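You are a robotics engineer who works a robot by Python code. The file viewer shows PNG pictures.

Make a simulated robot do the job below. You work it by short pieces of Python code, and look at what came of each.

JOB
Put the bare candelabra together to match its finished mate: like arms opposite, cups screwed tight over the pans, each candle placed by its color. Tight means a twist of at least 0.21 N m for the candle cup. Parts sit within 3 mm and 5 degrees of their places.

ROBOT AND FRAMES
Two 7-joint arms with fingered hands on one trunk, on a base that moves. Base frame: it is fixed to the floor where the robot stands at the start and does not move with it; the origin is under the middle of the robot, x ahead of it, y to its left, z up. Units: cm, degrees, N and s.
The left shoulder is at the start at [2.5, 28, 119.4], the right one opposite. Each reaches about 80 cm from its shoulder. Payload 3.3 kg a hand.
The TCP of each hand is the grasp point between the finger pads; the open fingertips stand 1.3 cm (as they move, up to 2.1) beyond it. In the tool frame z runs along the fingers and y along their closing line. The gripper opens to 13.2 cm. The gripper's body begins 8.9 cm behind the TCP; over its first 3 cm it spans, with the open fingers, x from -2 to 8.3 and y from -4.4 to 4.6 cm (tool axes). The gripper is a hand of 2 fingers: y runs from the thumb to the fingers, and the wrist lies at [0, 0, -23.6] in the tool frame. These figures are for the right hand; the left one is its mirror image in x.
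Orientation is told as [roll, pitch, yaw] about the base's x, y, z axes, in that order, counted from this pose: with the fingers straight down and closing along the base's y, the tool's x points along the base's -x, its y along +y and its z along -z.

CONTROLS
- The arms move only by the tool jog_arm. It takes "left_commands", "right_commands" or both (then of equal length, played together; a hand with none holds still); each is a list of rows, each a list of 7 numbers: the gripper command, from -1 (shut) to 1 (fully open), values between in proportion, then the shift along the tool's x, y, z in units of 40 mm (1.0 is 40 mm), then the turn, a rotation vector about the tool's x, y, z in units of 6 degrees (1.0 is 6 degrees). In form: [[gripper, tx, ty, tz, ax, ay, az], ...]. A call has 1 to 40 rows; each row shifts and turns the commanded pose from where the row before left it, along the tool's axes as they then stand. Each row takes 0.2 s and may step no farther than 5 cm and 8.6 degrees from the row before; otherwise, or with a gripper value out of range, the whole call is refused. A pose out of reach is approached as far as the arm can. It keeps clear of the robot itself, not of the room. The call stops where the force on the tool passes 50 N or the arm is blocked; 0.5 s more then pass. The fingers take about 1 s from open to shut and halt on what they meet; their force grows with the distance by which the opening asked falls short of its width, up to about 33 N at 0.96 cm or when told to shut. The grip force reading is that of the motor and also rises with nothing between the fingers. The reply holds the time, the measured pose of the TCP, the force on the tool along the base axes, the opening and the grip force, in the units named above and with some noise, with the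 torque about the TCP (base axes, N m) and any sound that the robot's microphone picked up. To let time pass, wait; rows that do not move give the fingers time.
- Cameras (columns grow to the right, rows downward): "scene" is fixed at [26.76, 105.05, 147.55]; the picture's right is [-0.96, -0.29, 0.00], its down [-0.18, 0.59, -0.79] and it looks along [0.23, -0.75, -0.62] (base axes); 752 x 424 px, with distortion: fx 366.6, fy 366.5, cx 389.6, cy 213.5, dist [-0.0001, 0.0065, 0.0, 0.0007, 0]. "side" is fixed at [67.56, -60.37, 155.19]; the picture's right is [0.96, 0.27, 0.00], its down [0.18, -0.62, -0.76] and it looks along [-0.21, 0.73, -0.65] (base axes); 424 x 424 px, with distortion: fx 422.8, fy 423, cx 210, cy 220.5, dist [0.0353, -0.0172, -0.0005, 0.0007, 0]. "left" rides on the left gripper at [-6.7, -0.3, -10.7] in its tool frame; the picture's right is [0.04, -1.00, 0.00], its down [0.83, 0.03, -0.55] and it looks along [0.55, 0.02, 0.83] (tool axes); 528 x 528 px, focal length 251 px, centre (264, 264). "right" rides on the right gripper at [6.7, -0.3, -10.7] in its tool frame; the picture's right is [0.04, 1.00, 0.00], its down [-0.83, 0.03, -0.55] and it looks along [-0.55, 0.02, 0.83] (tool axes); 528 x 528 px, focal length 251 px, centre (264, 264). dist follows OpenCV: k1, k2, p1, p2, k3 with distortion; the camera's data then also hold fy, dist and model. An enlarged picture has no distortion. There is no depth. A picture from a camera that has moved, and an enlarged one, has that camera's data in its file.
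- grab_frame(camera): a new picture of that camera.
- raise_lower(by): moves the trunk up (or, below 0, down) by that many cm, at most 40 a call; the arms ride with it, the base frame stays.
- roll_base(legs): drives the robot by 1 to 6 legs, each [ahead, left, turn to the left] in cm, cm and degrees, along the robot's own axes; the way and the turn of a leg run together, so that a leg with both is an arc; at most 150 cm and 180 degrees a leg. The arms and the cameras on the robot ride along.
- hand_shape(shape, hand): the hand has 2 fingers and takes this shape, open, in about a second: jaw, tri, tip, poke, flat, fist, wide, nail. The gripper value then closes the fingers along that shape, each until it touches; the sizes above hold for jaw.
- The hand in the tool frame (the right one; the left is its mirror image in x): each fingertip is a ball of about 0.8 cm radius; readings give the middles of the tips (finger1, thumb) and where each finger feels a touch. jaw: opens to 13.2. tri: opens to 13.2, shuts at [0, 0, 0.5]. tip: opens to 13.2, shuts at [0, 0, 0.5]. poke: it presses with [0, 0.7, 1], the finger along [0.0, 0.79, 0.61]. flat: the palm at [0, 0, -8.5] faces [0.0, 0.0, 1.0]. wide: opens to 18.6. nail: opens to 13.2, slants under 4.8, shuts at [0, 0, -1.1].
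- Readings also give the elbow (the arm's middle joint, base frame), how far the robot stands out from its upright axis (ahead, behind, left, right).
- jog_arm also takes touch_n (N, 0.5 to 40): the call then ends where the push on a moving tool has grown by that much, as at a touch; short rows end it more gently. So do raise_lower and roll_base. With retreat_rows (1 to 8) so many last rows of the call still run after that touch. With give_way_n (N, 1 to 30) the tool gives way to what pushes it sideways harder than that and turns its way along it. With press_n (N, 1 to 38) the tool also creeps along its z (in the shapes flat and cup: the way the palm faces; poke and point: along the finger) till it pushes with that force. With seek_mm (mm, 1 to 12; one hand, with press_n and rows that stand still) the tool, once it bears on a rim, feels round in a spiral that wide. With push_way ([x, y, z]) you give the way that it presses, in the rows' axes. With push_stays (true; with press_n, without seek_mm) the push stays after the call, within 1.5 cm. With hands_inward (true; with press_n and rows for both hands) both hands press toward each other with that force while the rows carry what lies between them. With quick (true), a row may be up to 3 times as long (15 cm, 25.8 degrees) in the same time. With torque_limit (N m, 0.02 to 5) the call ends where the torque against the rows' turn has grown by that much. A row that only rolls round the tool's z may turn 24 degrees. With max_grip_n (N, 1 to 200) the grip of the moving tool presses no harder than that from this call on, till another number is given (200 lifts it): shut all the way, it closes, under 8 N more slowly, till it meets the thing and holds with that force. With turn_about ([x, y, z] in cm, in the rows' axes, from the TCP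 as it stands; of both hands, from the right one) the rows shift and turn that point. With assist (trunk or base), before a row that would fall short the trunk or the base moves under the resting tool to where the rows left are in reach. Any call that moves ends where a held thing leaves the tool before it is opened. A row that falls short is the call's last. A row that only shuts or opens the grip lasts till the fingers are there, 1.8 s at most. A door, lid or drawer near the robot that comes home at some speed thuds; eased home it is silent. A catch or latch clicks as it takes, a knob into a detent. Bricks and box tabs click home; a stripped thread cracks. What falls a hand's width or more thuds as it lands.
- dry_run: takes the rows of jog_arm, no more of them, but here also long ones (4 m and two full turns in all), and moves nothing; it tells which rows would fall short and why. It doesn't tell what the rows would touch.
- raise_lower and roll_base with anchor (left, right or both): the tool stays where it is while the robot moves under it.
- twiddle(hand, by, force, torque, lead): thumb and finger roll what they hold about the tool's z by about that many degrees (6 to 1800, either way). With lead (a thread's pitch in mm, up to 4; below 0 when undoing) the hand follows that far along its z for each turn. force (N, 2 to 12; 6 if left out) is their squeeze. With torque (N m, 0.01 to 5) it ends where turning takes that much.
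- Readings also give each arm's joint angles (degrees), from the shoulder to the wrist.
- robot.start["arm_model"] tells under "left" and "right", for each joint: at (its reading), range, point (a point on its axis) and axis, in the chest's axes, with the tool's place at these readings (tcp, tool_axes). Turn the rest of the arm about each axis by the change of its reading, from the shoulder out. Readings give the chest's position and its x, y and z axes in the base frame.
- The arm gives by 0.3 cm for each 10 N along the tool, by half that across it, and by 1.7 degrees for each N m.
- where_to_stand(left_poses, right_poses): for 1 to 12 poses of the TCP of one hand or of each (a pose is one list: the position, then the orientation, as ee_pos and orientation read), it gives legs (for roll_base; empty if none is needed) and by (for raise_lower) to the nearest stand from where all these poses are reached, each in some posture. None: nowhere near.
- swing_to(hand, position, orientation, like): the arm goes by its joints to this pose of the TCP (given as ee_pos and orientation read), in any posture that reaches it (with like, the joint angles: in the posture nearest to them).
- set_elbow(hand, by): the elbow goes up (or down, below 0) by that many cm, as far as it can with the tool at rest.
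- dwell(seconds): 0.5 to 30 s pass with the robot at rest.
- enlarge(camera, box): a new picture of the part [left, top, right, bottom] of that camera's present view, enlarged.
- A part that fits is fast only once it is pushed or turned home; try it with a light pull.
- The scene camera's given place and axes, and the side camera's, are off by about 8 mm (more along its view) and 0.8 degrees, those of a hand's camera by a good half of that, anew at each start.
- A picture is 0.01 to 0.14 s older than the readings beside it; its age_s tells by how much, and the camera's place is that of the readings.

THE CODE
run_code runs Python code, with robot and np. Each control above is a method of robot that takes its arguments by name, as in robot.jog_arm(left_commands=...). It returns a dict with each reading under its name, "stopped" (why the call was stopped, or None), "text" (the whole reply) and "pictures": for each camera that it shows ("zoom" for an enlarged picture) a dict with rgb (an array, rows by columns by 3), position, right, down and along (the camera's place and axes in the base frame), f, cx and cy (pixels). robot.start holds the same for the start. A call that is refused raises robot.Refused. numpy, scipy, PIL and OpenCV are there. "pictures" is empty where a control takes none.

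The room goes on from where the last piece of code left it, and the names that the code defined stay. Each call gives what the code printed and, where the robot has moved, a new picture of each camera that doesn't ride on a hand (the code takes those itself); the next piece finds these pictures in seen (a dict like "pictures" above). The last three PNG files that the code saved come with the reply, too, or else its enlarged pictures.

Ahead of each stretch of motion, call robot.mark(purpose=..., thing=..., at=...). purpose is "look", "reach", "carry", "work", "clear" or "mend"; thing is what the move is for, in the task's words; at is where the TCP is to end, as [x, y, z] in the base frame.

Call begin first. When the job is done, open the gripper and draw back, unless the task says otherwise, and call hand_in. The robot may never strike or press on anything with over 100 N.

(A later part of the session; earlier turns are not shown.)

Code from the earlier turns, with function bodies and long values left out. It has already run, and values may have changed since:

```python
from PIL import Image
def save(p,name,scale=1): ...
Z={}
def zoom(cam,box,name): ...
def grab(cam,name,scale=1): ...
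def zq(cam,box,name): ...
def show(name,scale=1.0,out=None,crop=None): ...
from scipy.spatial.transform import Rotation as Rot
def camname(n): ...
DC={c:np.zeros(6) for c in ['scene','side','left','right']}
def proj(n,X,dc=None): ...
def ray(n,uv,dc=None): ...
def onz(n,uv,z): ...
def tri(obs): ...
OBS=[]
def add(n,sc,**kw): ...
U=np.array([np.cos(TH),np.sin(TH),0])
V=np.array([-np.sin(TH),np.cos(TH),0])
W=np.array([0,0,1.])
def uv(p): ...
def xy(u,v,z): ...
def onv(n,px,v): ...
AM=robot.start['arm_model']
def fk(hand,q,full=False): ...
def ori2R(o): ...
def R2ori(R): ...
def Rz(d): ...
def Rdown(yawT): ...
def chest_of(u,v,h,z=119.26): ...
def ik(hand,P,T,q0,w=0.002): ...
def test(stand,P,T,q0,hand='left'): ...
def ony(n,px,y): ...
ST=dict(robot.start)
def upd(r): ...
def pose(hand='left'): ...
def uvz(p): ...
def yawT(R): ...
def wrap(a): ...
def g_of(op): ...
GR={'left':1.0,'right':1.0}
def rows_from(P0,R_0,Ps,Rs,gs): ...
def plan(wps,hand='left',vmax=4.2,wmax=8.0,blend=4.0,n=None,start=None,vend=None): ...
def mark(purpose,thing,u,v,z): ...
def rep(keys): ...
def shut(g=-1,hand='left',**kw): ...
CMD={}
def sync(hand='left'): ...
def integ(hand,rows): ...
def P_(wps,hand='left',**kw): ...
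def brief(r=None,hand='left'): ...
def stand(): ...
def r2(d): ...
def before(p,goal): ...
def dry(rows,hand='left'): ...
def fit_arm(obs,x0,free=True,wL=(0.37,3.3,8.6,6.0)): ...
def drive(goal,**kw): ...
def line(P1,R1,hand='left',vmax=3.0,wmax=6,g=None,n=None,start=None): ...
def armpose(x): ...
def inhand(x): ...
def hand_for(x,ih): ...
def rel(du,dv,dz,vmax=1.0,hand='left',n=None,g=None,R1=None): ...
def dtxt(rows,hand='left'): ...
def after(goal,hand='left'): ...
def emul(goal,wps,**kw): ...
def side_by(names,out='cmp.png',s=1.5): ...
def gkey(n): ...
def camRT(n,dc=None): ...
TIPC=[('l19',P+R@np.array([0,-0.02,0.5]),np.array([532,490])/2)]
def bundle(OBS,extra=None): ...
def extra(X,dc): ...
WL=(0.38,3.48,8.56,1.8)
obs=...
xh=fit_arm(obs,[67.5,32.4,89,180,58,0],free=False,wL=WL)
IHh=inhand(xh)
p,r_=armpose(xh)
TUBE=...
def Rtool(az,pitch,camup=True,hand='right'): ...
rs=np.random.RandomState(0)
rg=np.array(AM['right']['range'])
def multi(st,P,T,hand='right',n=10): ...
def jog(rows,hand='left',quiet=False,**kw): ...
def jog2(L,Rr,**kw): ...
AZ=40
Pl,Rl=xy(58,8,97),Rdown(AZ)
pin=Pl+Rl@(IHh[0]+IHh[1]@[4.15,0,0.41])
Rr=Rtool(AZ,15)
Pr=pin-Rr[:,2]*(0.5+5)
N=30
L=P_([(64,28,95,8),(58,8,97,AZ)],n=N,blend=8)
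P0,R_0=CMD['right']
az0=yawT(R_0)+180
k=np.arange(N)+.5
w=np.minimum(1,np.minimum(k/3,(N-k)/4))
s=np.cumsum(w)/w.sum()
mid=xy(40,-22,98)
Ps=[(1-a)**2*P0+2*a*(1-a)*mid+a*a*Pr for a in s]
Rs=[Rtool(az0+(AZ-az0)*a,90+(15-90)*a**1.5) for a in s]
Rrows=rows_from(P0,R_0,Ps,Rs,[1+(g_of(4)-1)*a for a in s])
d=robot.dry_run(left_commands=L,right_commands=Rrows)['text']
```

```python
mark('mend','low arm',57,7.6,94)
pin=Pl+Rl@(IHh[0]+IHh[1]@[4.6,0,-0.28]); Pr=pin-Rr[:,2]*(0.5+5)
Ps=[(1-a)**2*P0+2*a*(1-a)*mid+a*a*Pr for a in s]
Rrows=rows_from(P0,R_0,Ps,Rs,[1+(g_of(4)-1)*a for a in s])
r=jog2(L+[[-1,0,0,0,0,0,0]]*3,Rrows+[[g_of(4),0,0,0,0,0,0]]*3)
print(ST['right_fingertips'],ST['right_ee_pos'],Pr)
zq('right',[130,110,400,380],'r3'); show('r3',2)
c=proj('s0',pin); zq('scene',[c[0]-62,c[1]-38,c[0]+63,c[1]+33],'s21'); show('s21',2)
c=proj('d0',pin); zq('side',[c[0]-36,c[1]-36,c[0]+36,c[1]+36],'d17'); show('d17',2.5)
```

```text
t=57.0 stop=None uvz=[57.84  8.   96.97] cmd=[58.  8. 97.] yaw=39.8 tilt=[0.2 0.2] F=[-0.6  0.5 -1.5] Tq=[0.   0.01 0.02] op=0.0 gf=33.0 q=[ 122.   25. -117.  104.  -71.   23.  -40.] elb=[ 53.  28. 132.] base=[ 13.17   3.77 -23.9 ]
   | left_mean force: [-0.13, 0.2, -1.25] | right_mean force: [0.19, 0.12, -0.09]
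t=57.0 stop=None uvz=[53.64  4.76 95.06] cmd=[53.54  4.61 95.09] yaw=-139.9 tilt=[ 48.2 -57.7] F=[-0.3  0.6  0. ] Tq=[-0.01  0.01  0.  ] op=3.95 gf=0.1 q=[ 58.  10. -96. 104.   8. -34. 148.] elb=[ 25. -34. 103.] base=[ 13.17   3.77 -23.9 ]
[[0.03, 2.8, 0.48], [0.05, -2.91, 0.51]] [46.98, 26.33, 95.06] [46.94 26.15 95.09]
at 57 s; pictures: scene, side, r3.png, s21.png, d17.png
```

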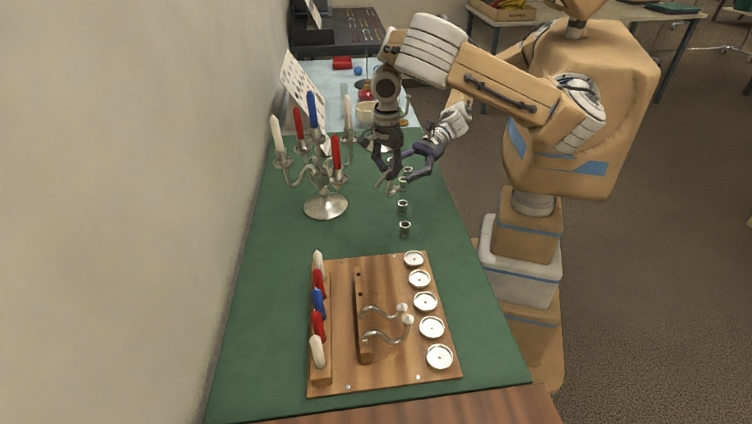

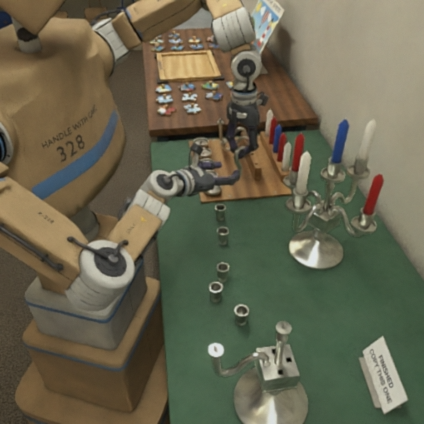

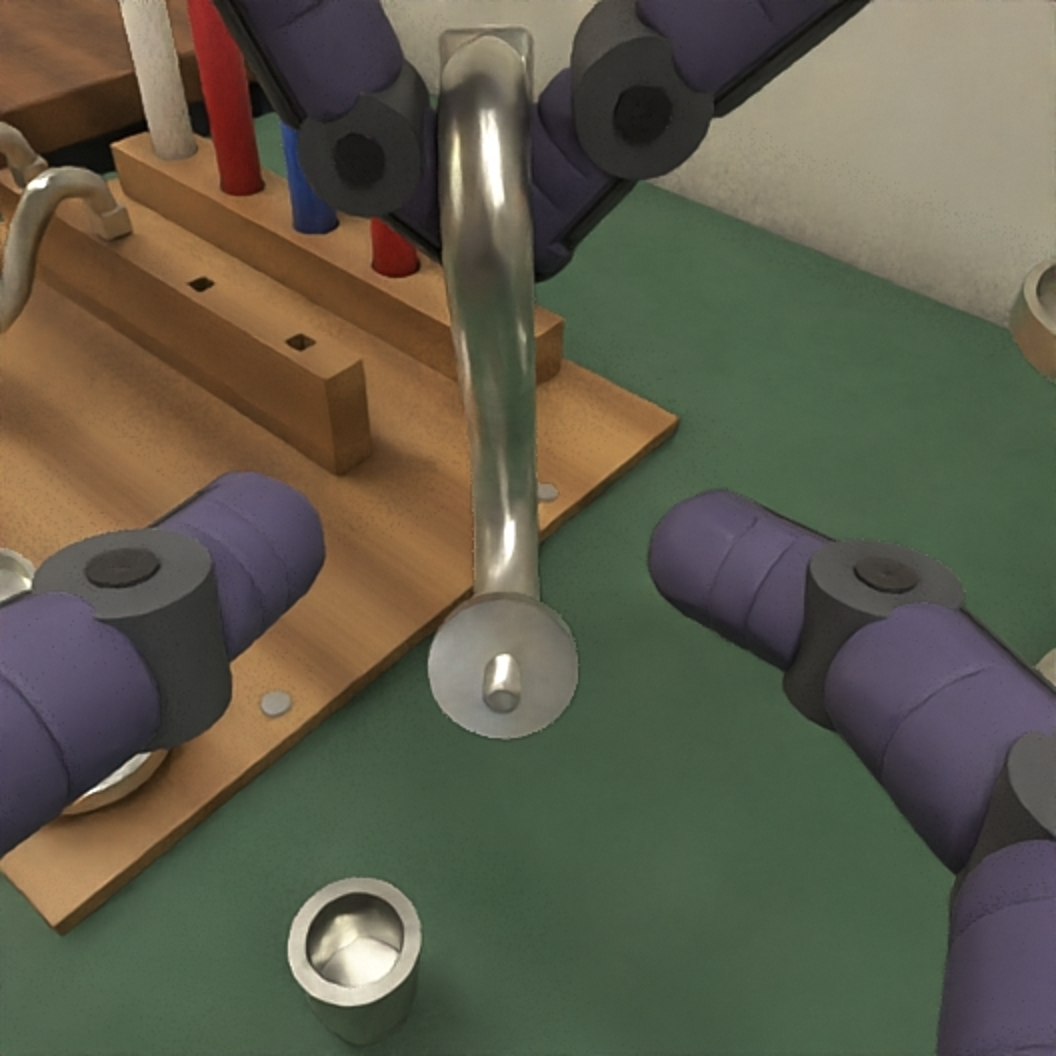

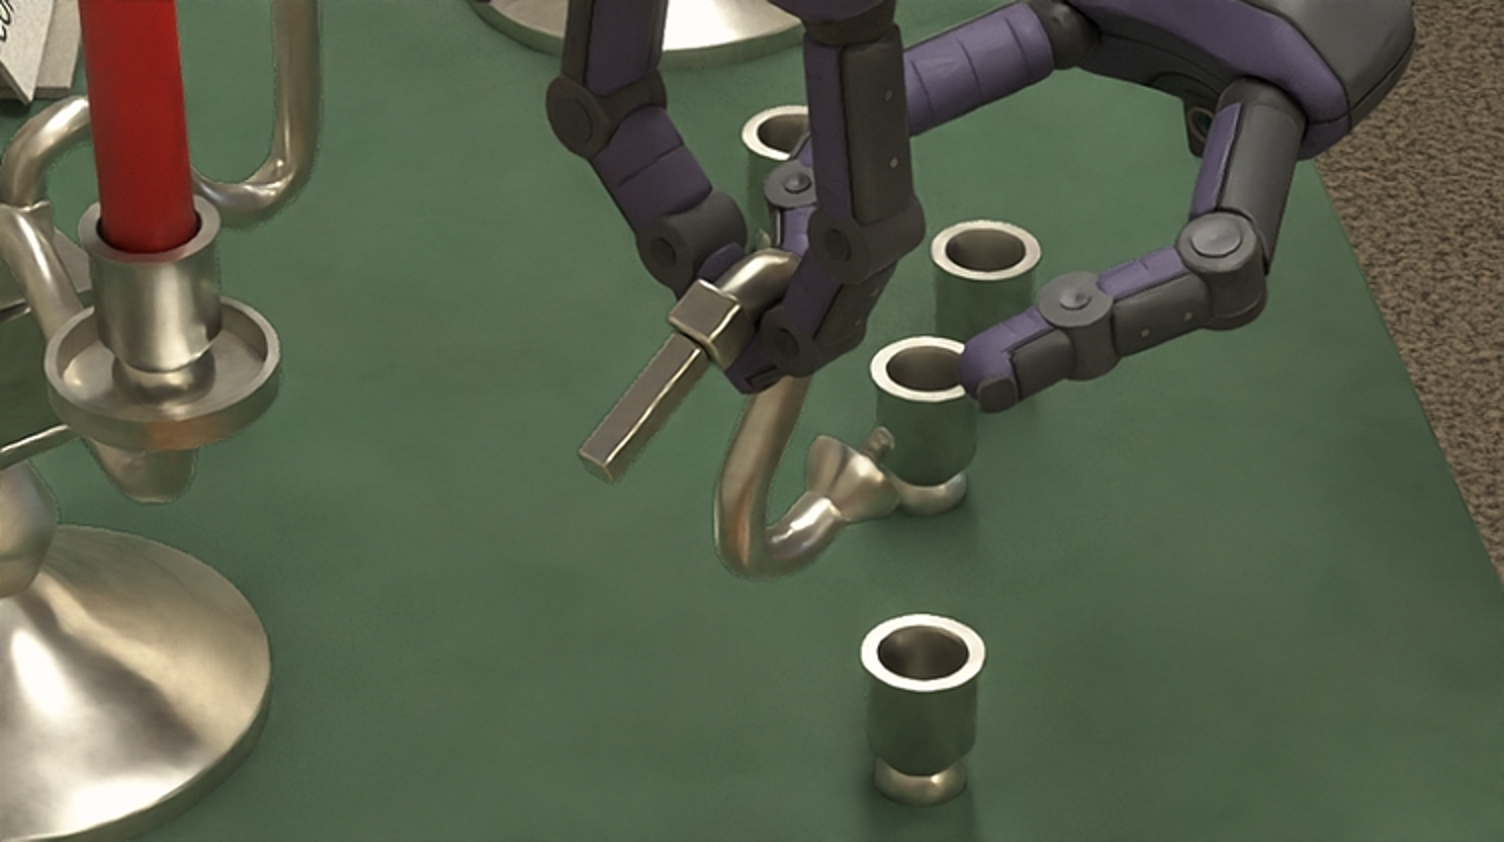

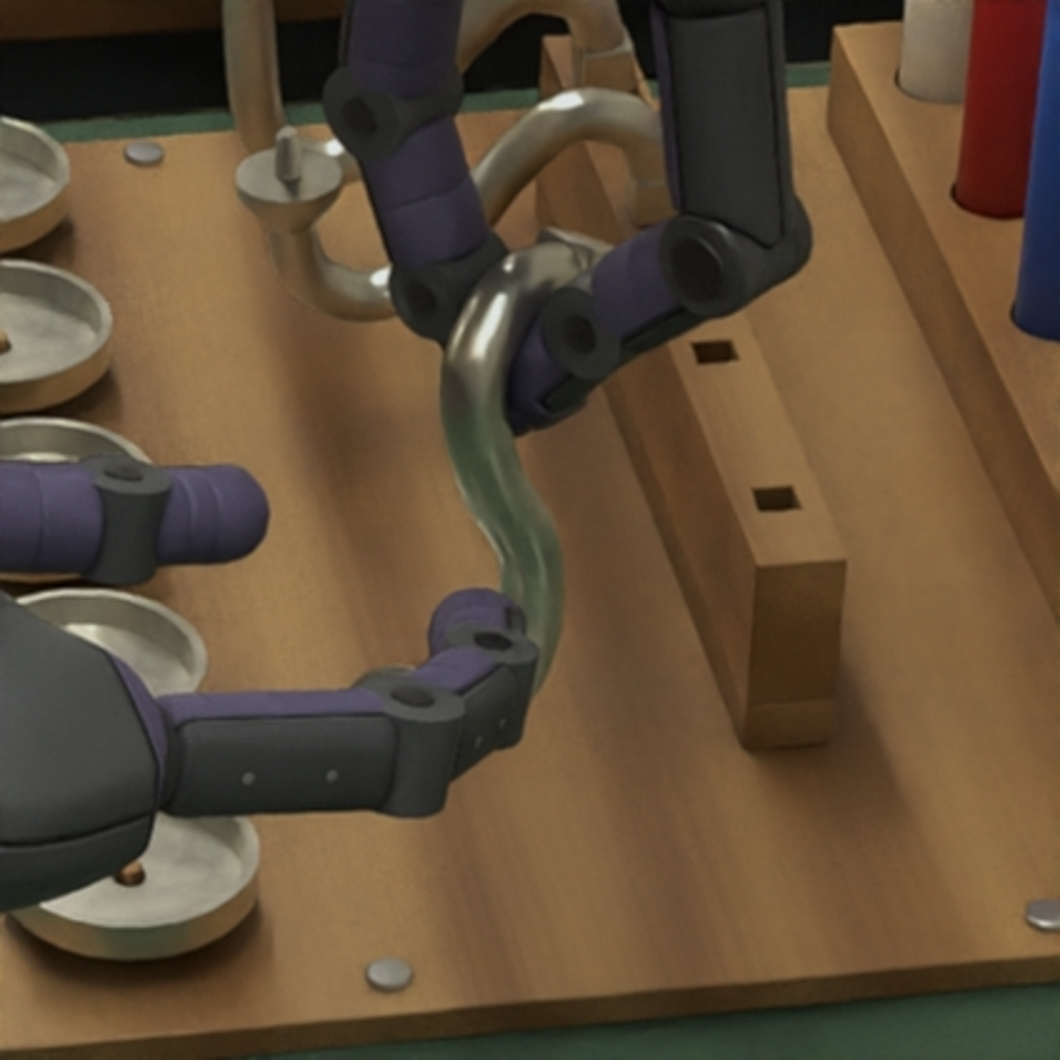

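```python
add('r3',2,N1=(546,492),N4=(276,704),C1=(355,942),RK1a=(361,361),RK1b=(328,379),B1=(62,925))
def gkey(n): return tuple(np.round(Z[n]['position'],2)) if camname(n) in('left','right') else None
P,R=pose('right'); TIPC.append(('r3',P+R@np.array([0.02,-0.05,0.5]),np.array([487,551])/2))
import inspect
_proj=proj
def proj(n,Xw,dc=None):
    if dc is not None and list(dc.keys())==['left'] and camname(n)=='right': dc={'right':CUR['right']}
    return _proj(n,Xw,dc)
CUR={}
_extra=extra
def camRT(n,dc=None):
    p=Z[n]; D=dc or DC; d=D[camname(n)]
    if dc is not None and 'scene' in dc: CUR.update(dc)
    if '_R' not in p:
        R=np.array([p['right'],p['down'],p['along']]).T
        u,s_,vt=np.linalg.svd(R); p['_R']=u@vt
    R=p['_R']
    if dc is not None and gkey(n) in dc: d=d+dc[gkey(n)]
    return R@Rot.from_rotvec(d[3:]).as_matrix(), np.array(p['position'])+R@d[:3]
X=bundle(OBS,extra); rep(['N4','C1','RK1a','Hb']); print(proj('r3',TIPC[1][1])*2)
obs=[('r3',2,(503,669),lambda w,L,d,h:(d,0,h)),('r3',2,(503,697),lambda w,L,d,h:(d,0,h+1.12)),('r3',2,(487,29),lambda w,L,d,h:(-.63,0,1.0)),
     ('s21',2,(580,456),lambda w,L,d,h:(-w,w,-L)),('s21',2,(604,469),lambda w,L,d,h:(-w,-w,-L)),('s21',2,(612,484),lambda w,L,d,h:(w,-w,-L)),
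     ('s21',2,(704,311),lambda w,L,d,h:(-.63,0,.5)),('s21',2,(882,435),lambda w,L,d,h:(d,0,h+1.12))]
xh=fit_arm(obs,[59,9,97.5,222,59,0],free=False,wL=WL)
p,r_=armpose(xh)
from PIL import ImageDraw
def overlay(n,pts,sc,out=None,col=(255,0,0),rad=3):
    im=Image.fromarray(np.asarray(Z[n]['rgb']).astype(np.uint8)); im=im.resize((int(im.width*sc),int(im.height*sc)),Image.BICUBIC); d=ImageDraw.Draw(im)
    for q in proj(n,np.array(pts))*sc: d.ellipse([q[0]-rad,q[1]-rad,q[0]+rad,q[1]+rad],fill=col)
    im.save((out or n)+'.png')
pts=[p+r_@[a,0,b] for a,b in TUBE]+[P+R@np.array(t) for t in ST['right_fingertips']]
overlay('d17',pts,2); overlay('s21',pts,1.5)
for a,b in TUBE[4:8]: print((R.T@(p+r_@[a,0,b]-P)).round(2))
print((R.T@r_).round(3))
```

```text
[ 19.96  -8.71 111.48] [-0.02  0.04  0.05] [-0.    0.01  0.02]
[ 39.96   4.   111.83] [0.01 0.01 0.01] [-0.01 -0.    0.01]
[ 46.66  -0.54 104.14] [-0.06 -0.01 -0.03] [-0.04 -0.05  0.  ]
[ 60.62  13.45 111.55] [-0.03  0.04 -0.04] [ 0.05 -0.03  0.03]
[70.82 32.44 95.77] [ 0.02 -0.01  0.03] [ 0.01  0.01 -0.01]
[71.1  32.26 98.84] [ 0.01 -0.13 -0.02] [ 0.03 -0.01  0.03]
[ 71.73  25.73 101.29] [-0.    0.03 -0.01] [-0.04 -0.09 -0.  ]
[ 52.39 -41.05 111.89] [-0.01 -0.01  0.06] [0.  0.1 0. ]
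[ 55.47 -42.2  112.72] [-0.01  0.02 -0.02] [-0.03  0.04 -0.08]
scene [ 0.31 -0.07 -1.45] [-1.24 -0.06  0.18]
side [-0.17  0.49 -0.63] [-0.48 -0.17 -0.12]
left [-0.17  0.23  0.41] [ 0.08 -0.02 -0.12]
right [ 0.54 -0.25  0.73] [-0.42 -0.05  0.28]
N4 [57.21 17.16 76.8 ] [('d2', 0.4), ('l1', 0.6), ('r3', 0.9)]
C1 [52.7   8.18 80.02] [('s4', 0.4), ('d4', 0.6), ('l0', 0.6), ('r3', 1.7)]
RK1a [68.16 24.   81.4 ] [('d2', 0.6), ('l1', 1.5), ('l2', 1.7), ('l16', 4.5), ('r3', 0.5)]
Hb [ 51.58 -46.25  89.66] [('s3', 0.2), ('d1', 0.2), ('r1', 0.7), ('l13', 1.1)]
[487.12 550.49]
fit [ 58.97   9.69  97.74 226.73  60.82   4.26   0.38   3.48   8.56   1.8 ] res [1.2 0.1 0.5 1.1 2.7 1.5 1.6 1.2 0.1 0.5 1.9 0.8 4.1 2.2 2.5 1.3 0.1 0.1 0.  0. ]
[ 2.65 -0.14  3.19]
[ 1.39 -0.12  4.01]
[ 0.16 -0.12  5.29]
[-1.25 -0.09  6.12]
[[-0.97  0.04  0.25]
 [ 0.05  1.    0.03]
 [-0.24  0.04 -0.97]]
at 57 s; pictures: d17.png, s21.png
```

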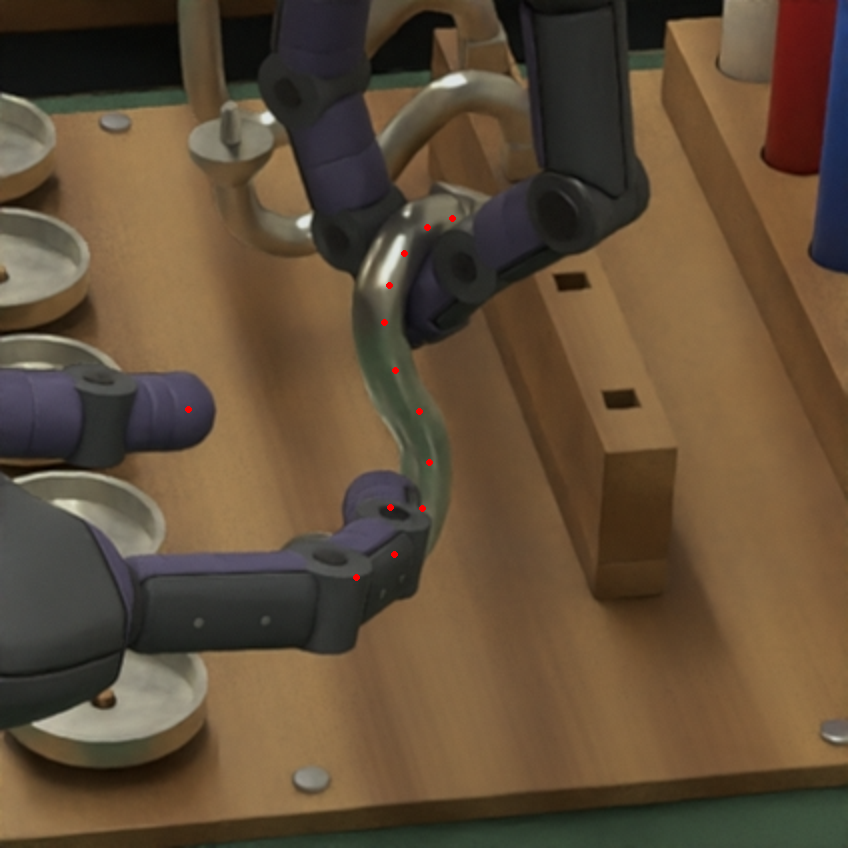

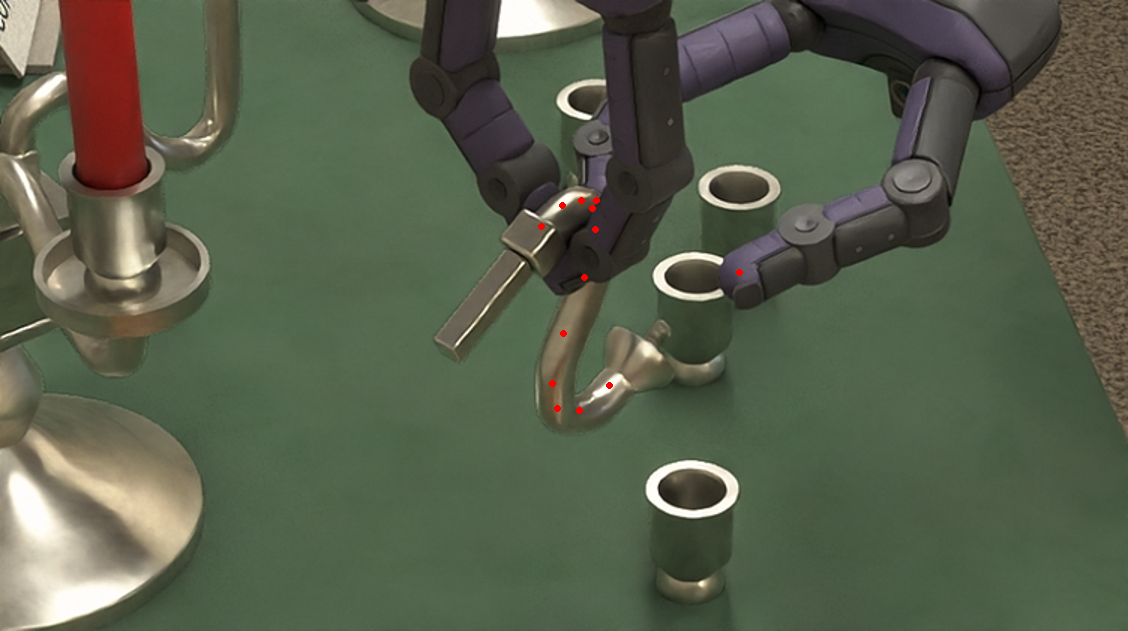

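```python
P,R=CMD['right']
r=jog(line(P+R@np.array([-0.1,-0.1,4.95]),R,'right',vmax=1.0,g=g_of(2.6))+[[g_of(2.6),0,0,0,0,0,0]],'right')
P,R=pose('right')
for a,b in TUBE[5:8]: print((R.T@(p+r_@[a,0,b]-P)).round(2))
print(ST['right_fingertips'])
zq('right',[190,170,340,340],'r4'); show('r4',1.5)
c=proj('s0',pin); zq('scene',[c[0]-62,c[1]-38,c[0]+63,c[1]+33],'s22')
c=proj('d0',pin); zq('side',[c[0]-36,c[1]-36,c[0]+36,c[1]+36],'d18')
pts=[p+r_@[a,0,b] for a,b in TUBE]+[P+R@np.array(t) for t in ST['right_fingertips']]
overlay('d18',pts,2,rad=2); overlay('s22',pts,1.5,rad=2)
```

```text
t=59.1 stop=None uvz=[57.2   7.89 93.76] cmd=[57.11  7.74 93.72] yaw=-139.8 tilt=[ 48.3 -57.6] F=[-0.3  0.   0.4] Tq=[-0.01  0.   -0.02] op=2.63 gf=0.2 q=[ 58.   1. -96.  90.   7. -29. 149.] elb=[ 27. -30. 103.] base=[ 13.17   3.77 -23.9 ]
[ 1.44  0.01 -0.91]
[0.2  0.01 0.38]
[-1.2   0.04  1.21]
[[0.02, 2.1, 0.49], [0.05, -2.22, 0.48]]
at 59 s; pictures: scene, side, r4.png, d18.png, s22.png
```

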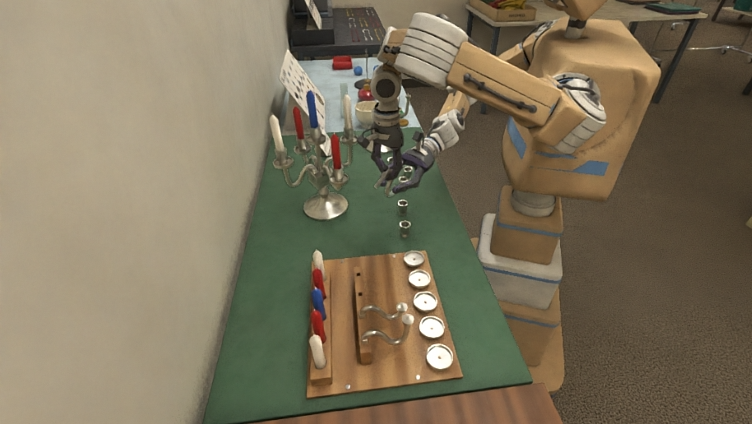

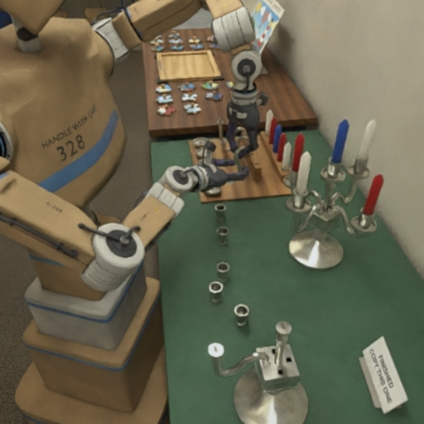

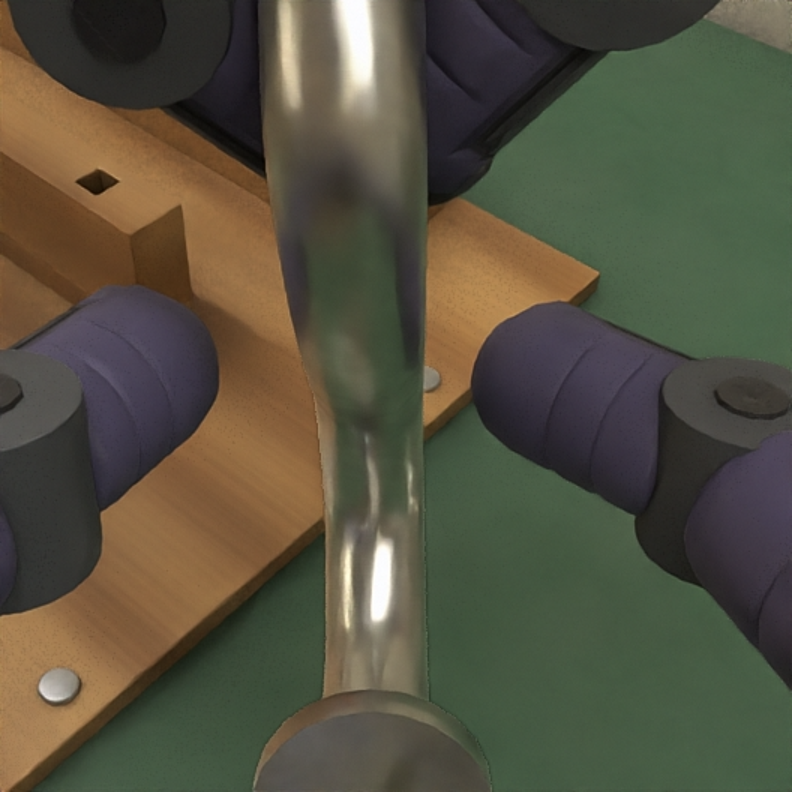

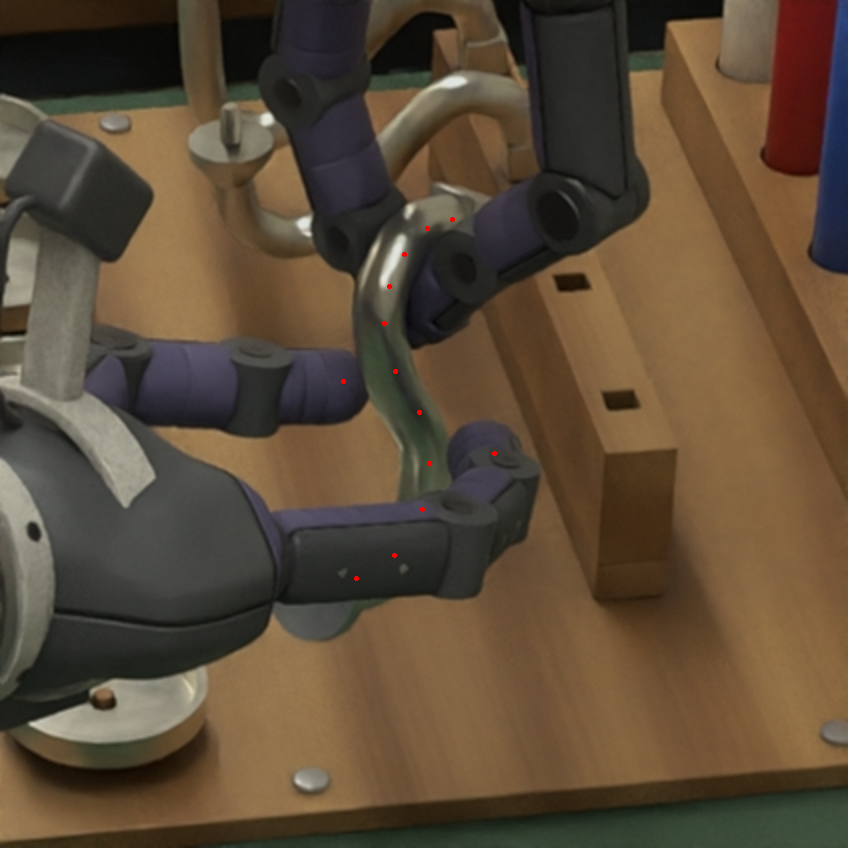

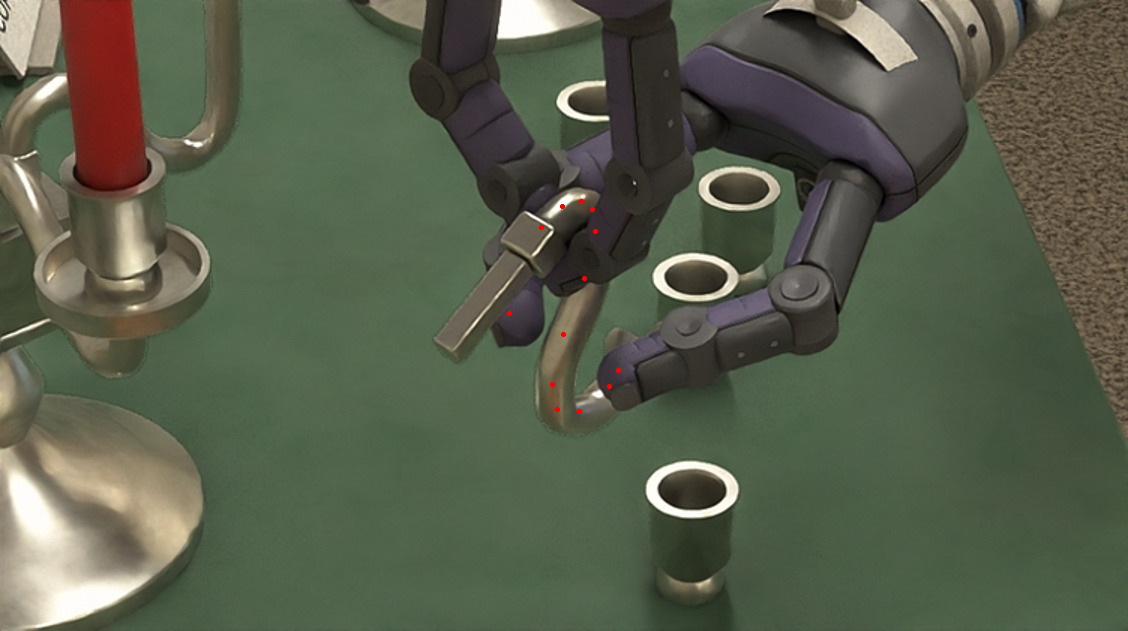

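```python
P,R=CMD['right']
r=jog(line(P+R@np.array([0,0.25,0.05]),R,'right',n=2),'right',quiet=True)
r=shut(hand='right',max_grip_n=7); print(ST['right_fingertips'])
zq('right',[190,170,340,340],'r5')
c=proj('d0',pin); zq('side',[c[0]-36,c[1]-36,c[0]+36,c[1]+36],'d19'); show('d19',2); show('r5',1.5)
```

```text
t=61.3 stop=None uvz=[57.29  7.77 93.74] cmd=[57.31  7.58 93.7 ] yaw=-139.8 tilt=[ 48.3 -57.6] F=[-0.2  1.1 -0.2] Tq=[-0.01 -0.02  0.03] op=0.91 gf=7.0 q=[ 58.   1. -95.  90.   7. -28. 149.] elb=[ 27. -30. 103.] base=[ 13.17   3.77 -23.9 ]
   | left_mean force: [0.03, 0.07, -1.11] | right_mean force: [0.04, 0.32, -0.03] | right_touch: [[-0.13, 0.51, 0.49], [0.12, -0.58, 0.47]]
[[0.02, 1.22, 0.49], [0.04, -1.23, 0.52]]
at 61 s; pictures: scene, side, d19.png, r5.png
```

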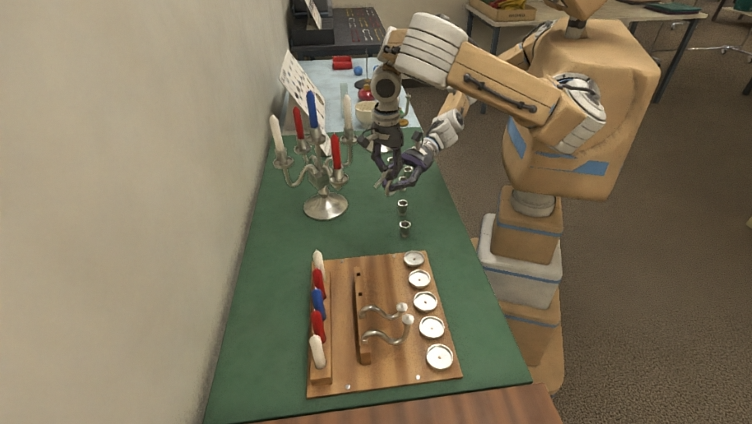

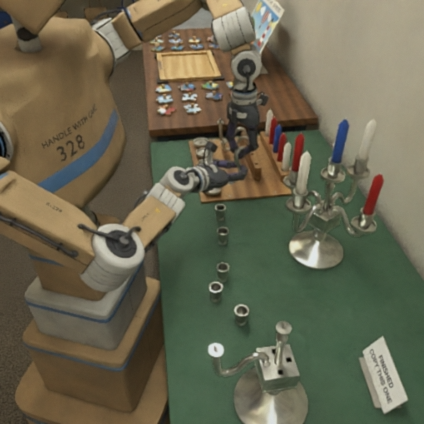

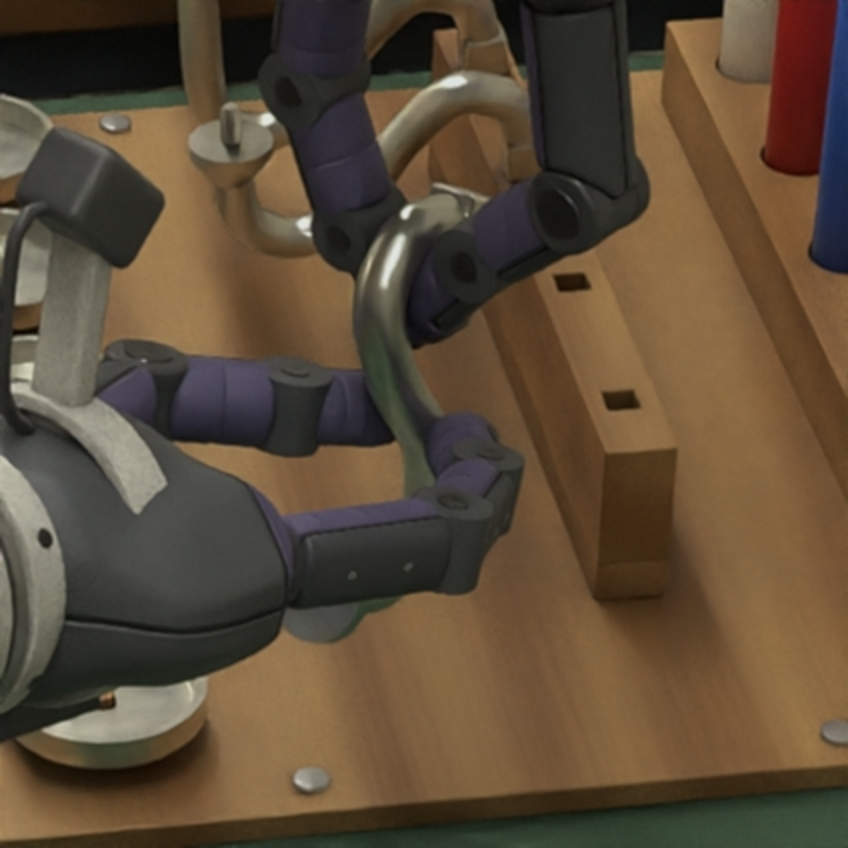

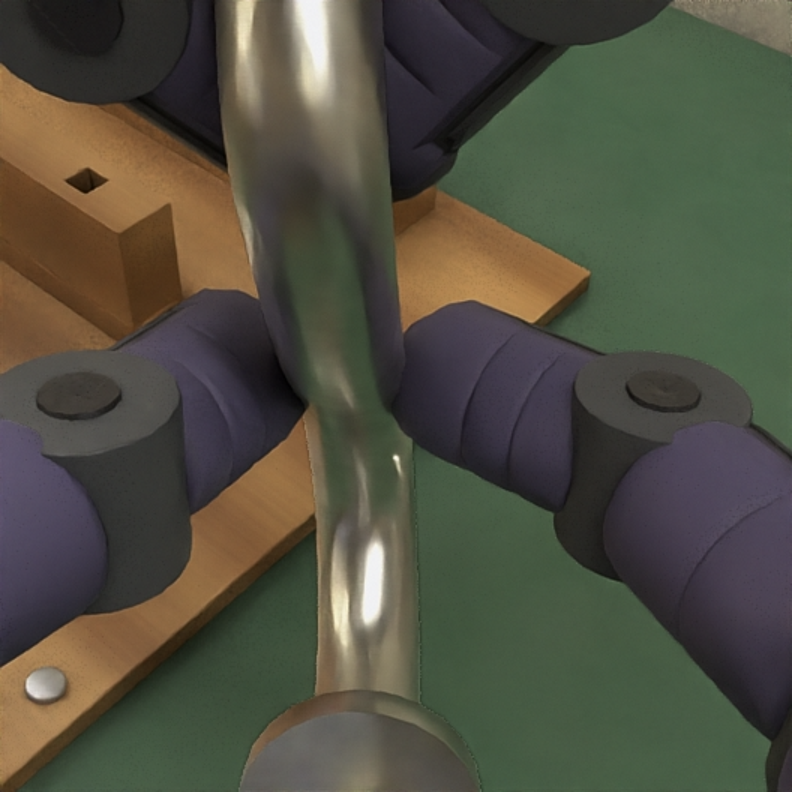

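```python
r=shut(hand='right',max_grip_n=20); print(ST['right_fingertips'])
t=np.array(r['right_touch']); f=np.array(ST['right_fingertips']); off=(t-f).mean(0); print(off)
if abs(off[0])<0.12 and abs(off[2])<0.12 and ST['right_opening']>0.6:
    r=jog([[g_of(3.6),0,0,0,0,0,0]],'left'); print(ST['left_fingertips'])
    zq('right',[130,60,400,420],'r6'); show('r6',2)
    c=proj('s0',pin); zq('scene',[c[0]-62,c[1]-38,c[0]+63,c[1]+33],'s23'); show('s23',2)
```

```text
t=61.8 stop=None uvz=[57.28  7.77 93.74] cmd=[57.31  7.58 93.7 ] yaw=-139.8 tilt=[ 48.2 -57.6] F=[-0.6  1.1 -0.4] Tq=[0.01 0.01 0.  ] op=0.81 gf=20.2 q=[ 58.   1. -95.  90.   7. -28. 149.] elb=[ 27. -30. 103.] base=[ 13.17   3.77 -23.9 ]
   | left_mean force: [0.5, 0.17, -0.99] | right_mean force: [-0.14, 0.55, 0.1] | right_touch: [[-0.03, 0.58, 0.56], [0.12, -0.62, 0.39]]
[[-0.01, 1.1, 0.46], [-0.01, -1.05, 0.34]]
[ 0.06 -0.05  0.08]
t=62.8 stop=None uvz=[57.86  8.03 97.  ] cmd=[58.  8. 97.] yaw=39.8 tilt=[0.1 0.2] F=[ 0.1 -0.2  1.1] Tq=[0.04 0.01 0.01] op=3.6 gf=0.1 q=[ 122.   25. -117.  104.  -71.   23.  -40.] elb=[ 53.  28. 132.] base=[ 13.17   3.77 -23.9 ]
   | left_mean force: [0.01, -0.32, -0.2] | right_mean force: [-0.15, 0.01, 0.16] | right_touch: [[0.0, 0.62, 0.49], [0.08, -0.57, 0.38]]
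[[-0.01, 2.62, 0.55], [0.05, -2.68, 0.4]]
at 63 s; pictures: scene, side, r6.png, s23.png
```

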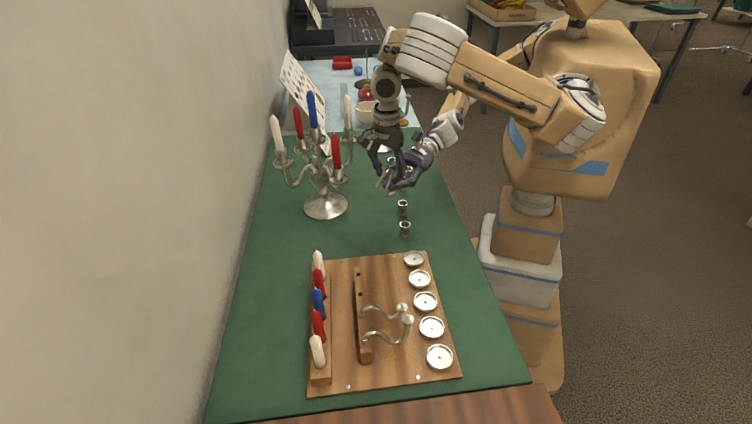

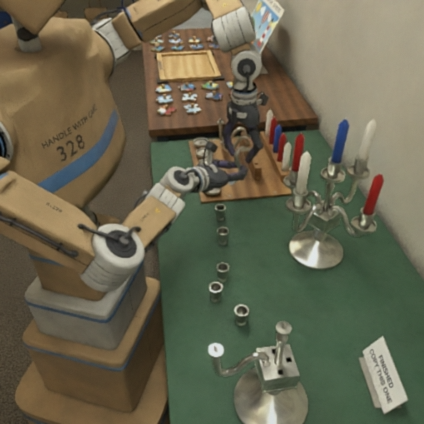

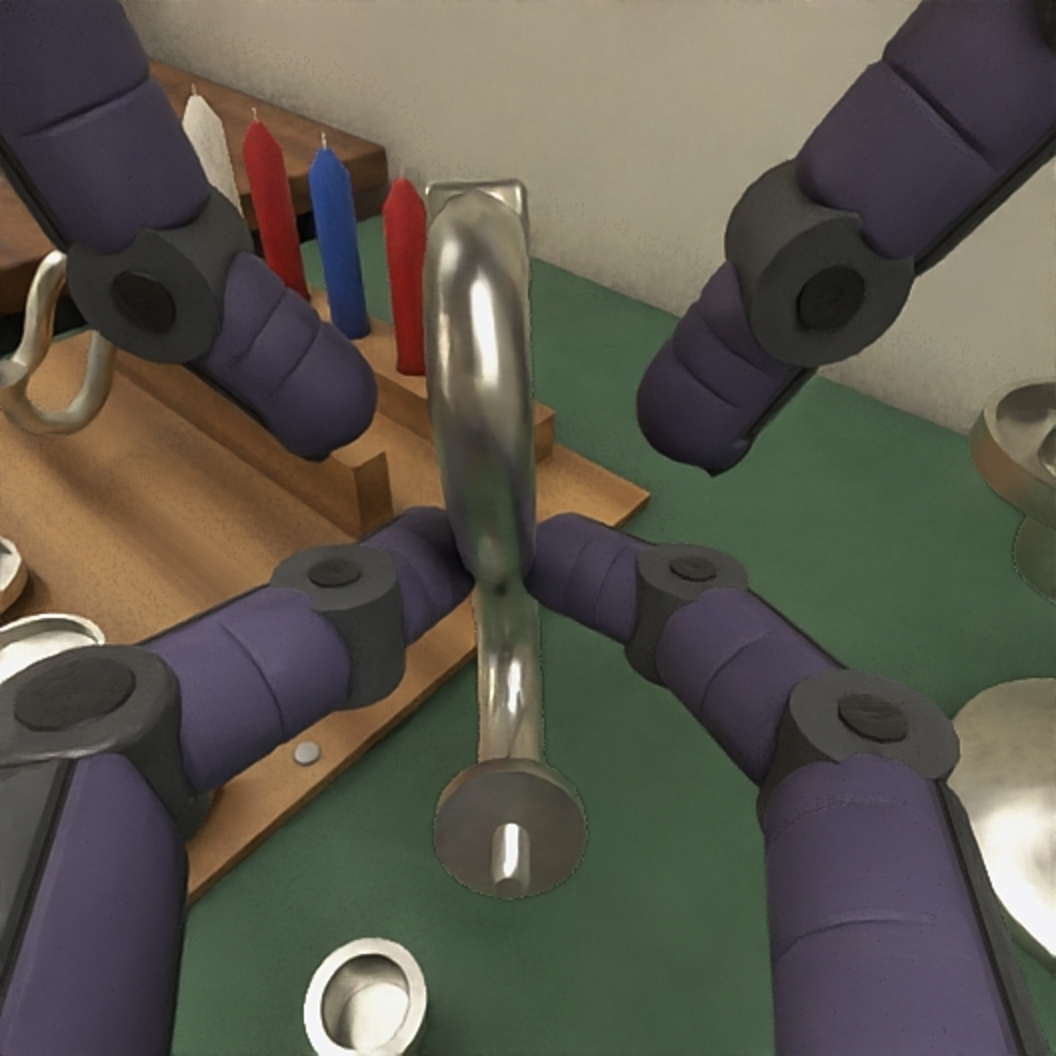

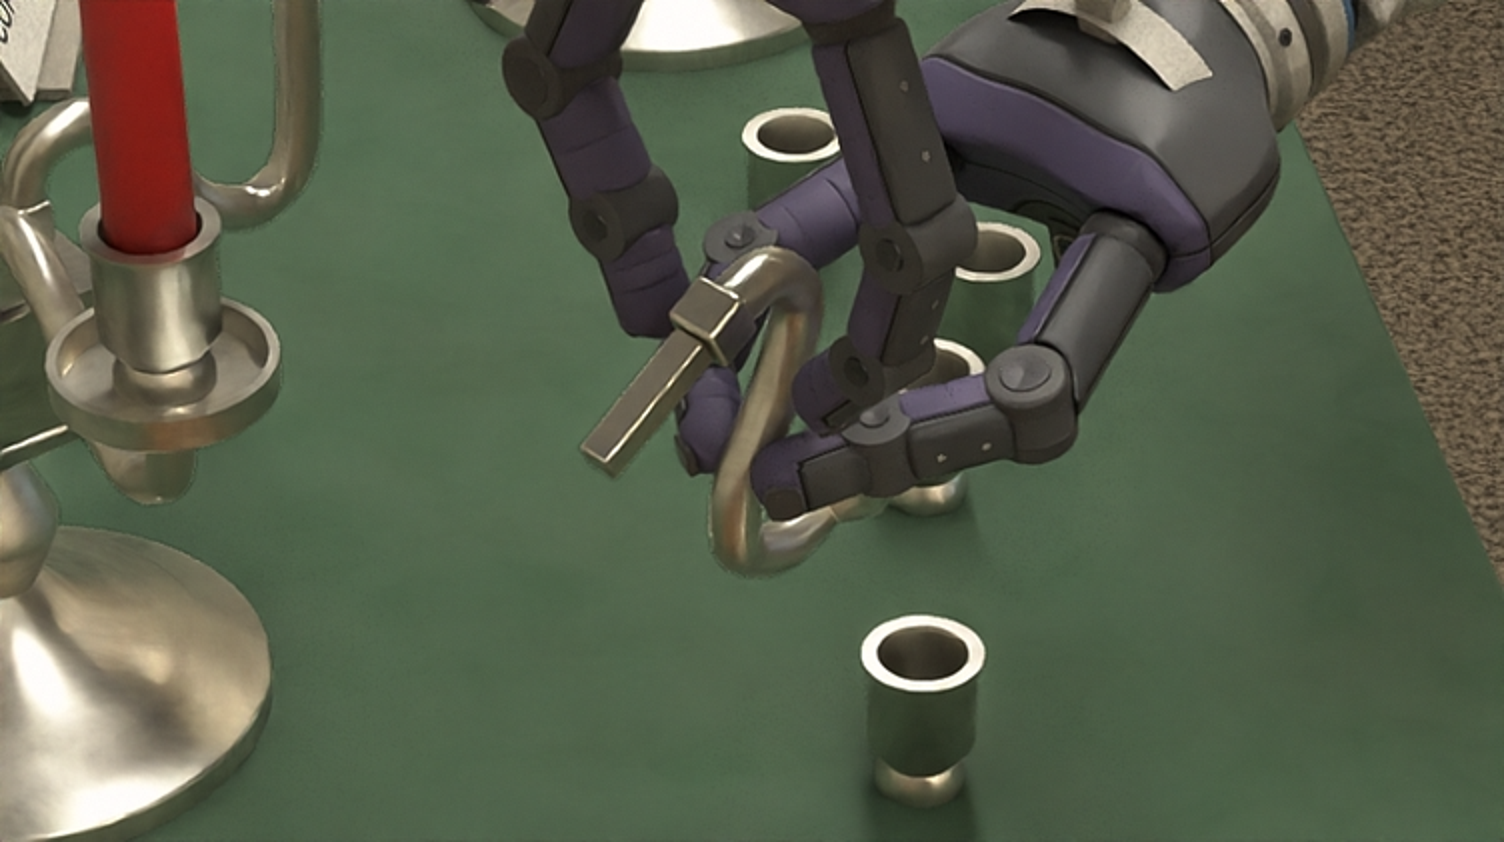

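```python
SR=np.array([12,-30,-10.])
cr=before((47.5,-50,103,90),SR); print(cr)
N=22
k=np.arange(N)+.5; w=np.minimum(1,np.minimum(k/3,(N-k)/3)); s=np.cumsum(w)/w.sum()
P0,R_0=CMD['right']; P1=xy(*cr[:3]); mid=P0-R_0[:,2]*14
Ps=[(1-a)**2*P0+2*a*(1-a)*mid+a*a*P1 for a in s]
e=np.clip((s-0.15)/0.85,0,1)
Rs=[Rtool(AZ+(cr[3]-AZ)*a,15+(75.5-15)*a) for a in e]
Rrows=rows_from(P0,R_0,Ps,Rs,[-1]*N)
v3=38.48
L=P_([(59,9,102,AZ),(65.6,v3-3,96,0,g_of(3.0)),(65.6,v3,88.3,0)],n=N,blend=[3,5])
d=robot.dry_run(left_commands=L,right_commands=Rrows)['text']; print(d[:200])
if d.startswith('every'):
    mark('reach','low arm',65.6,v3,84.9)
    r=jog2(L+[[g_of(3.0),0,0,0,0,0,0]]*2,Rrows+[[-1,0,0,0,0,0,0]]*2)
    zq('left',[130,110,400,400],'l23'); show('l23',2)
    zq('right',[130,60,400,420],'r7'); side_by(['r6','r7'])
```

```text
(np.float64(42.8294914819637), np.float64(-24.17117747686505), 103, np.float64(76.1))
right hand would fall short: row 12, 13 (row 12: joint 5, 7 at its end (1 is at the shoulder); short by 1.1 cm and 2.0 degrees; another posture of the arm reaches the last pose; with assist the robot
at 63 s; pictures: scene, side
```

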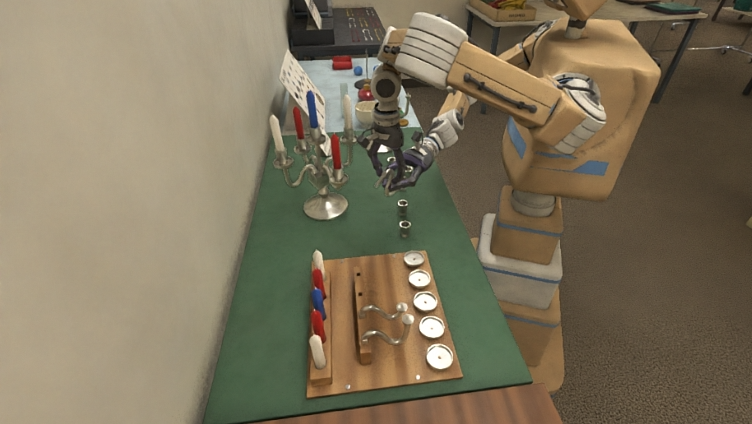

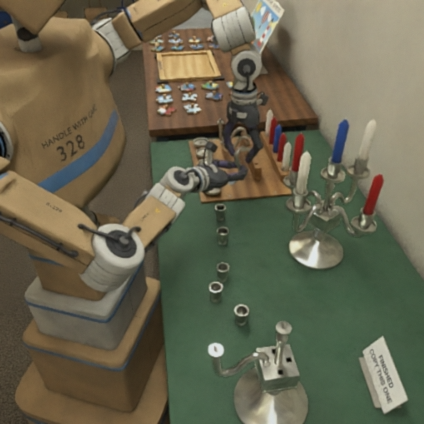

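```python
best=None
for ea,eb,mm,azend in [(0.6,1.5,10,cr[3]),(0.5,2,8,cr[3]),(0.6,1.5,10,cr[3]+10),(0.5,1.2,8,cr[3]+15),(0.5,2,6,cr[3]+15)]:
    mid=P0-R_0[:,2]*mm
    Ps=[(1-a)**2*P0+2*a*(1-a)*mid+a*a*P1 for a in s]
    Rs=[Rtool(AZ+(azend-AZ)*a**ea,15+(75.5-15)*a**eb) for a in e]
    Rrows=rows_from(P0,R_0,Ps,Rs,[-1]*N); mx=np.linalg.norm(np.array(Rrows)[:,4:],axis=1).max()*6
    d=robot.dry_run(left_commands=L,right_commands=Rrows)['text']; print(round(mx,1),d[:140].split('\n')[0])
    if d.startswith('every') and mx<8.5: best=Rrows; break
if best:
    mark('reach','low arm',65.6,v3,84.9)
    r=jog2(L+[[g_of(3.0),0,0,0,0,0,0]]*2,best+[[-1,0,0,0,0,0,0]]*2)
    zq('left',[130,110,400,400],'l23'); show('l23',2)
    zq('right',[130,60,400,420],'r7'); side_by(['r6','r7'])
```

```text
5.4 every row is in reach
t=67.7 stop=None uvz=[65.56 38.56 88.52] cmd=[65.6  38.48 88.3 ] yaw=-0.4 tilt=[0.2 0.2] F=[-0.5 -0.9 -0.7] Tq=[ 0.02  0.02 -0.01] op=3.15 gf=0.0 q=[ 124.   69. -137.   92.  -73.   11. -137.] elb=[ 48.  48. 124.] base=[ 13.17   3.77 -23.9 ]
   | left_mean force: [-0.02, 0.28, -0.42] | right_mean force: [0.14, 0.22, -1.16] | right_touch: [[-0.06, 0.64, 0.54], [0.08, -0.61, 0.51]]
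t=67.7 stop=None uvz=[ 42.81 -24.21 103.1 ] cmd=[ 42.83 -24.17 103.  ] yaw=-103.7 tilt=[14.3 -3.8] F=[-0.3 -0.6 -0.5] Tq=[0.01 0.02 0.01] op=0.82 gf=19.8 q=[ 119.   26. -101.  100.  -72.   31.  159.] elb=[ 22. -42. 132.] base=[ 13.17   3.77 -23.9 ]
at 68 s; pictures: scene, side, l23.png, cmp.png
```

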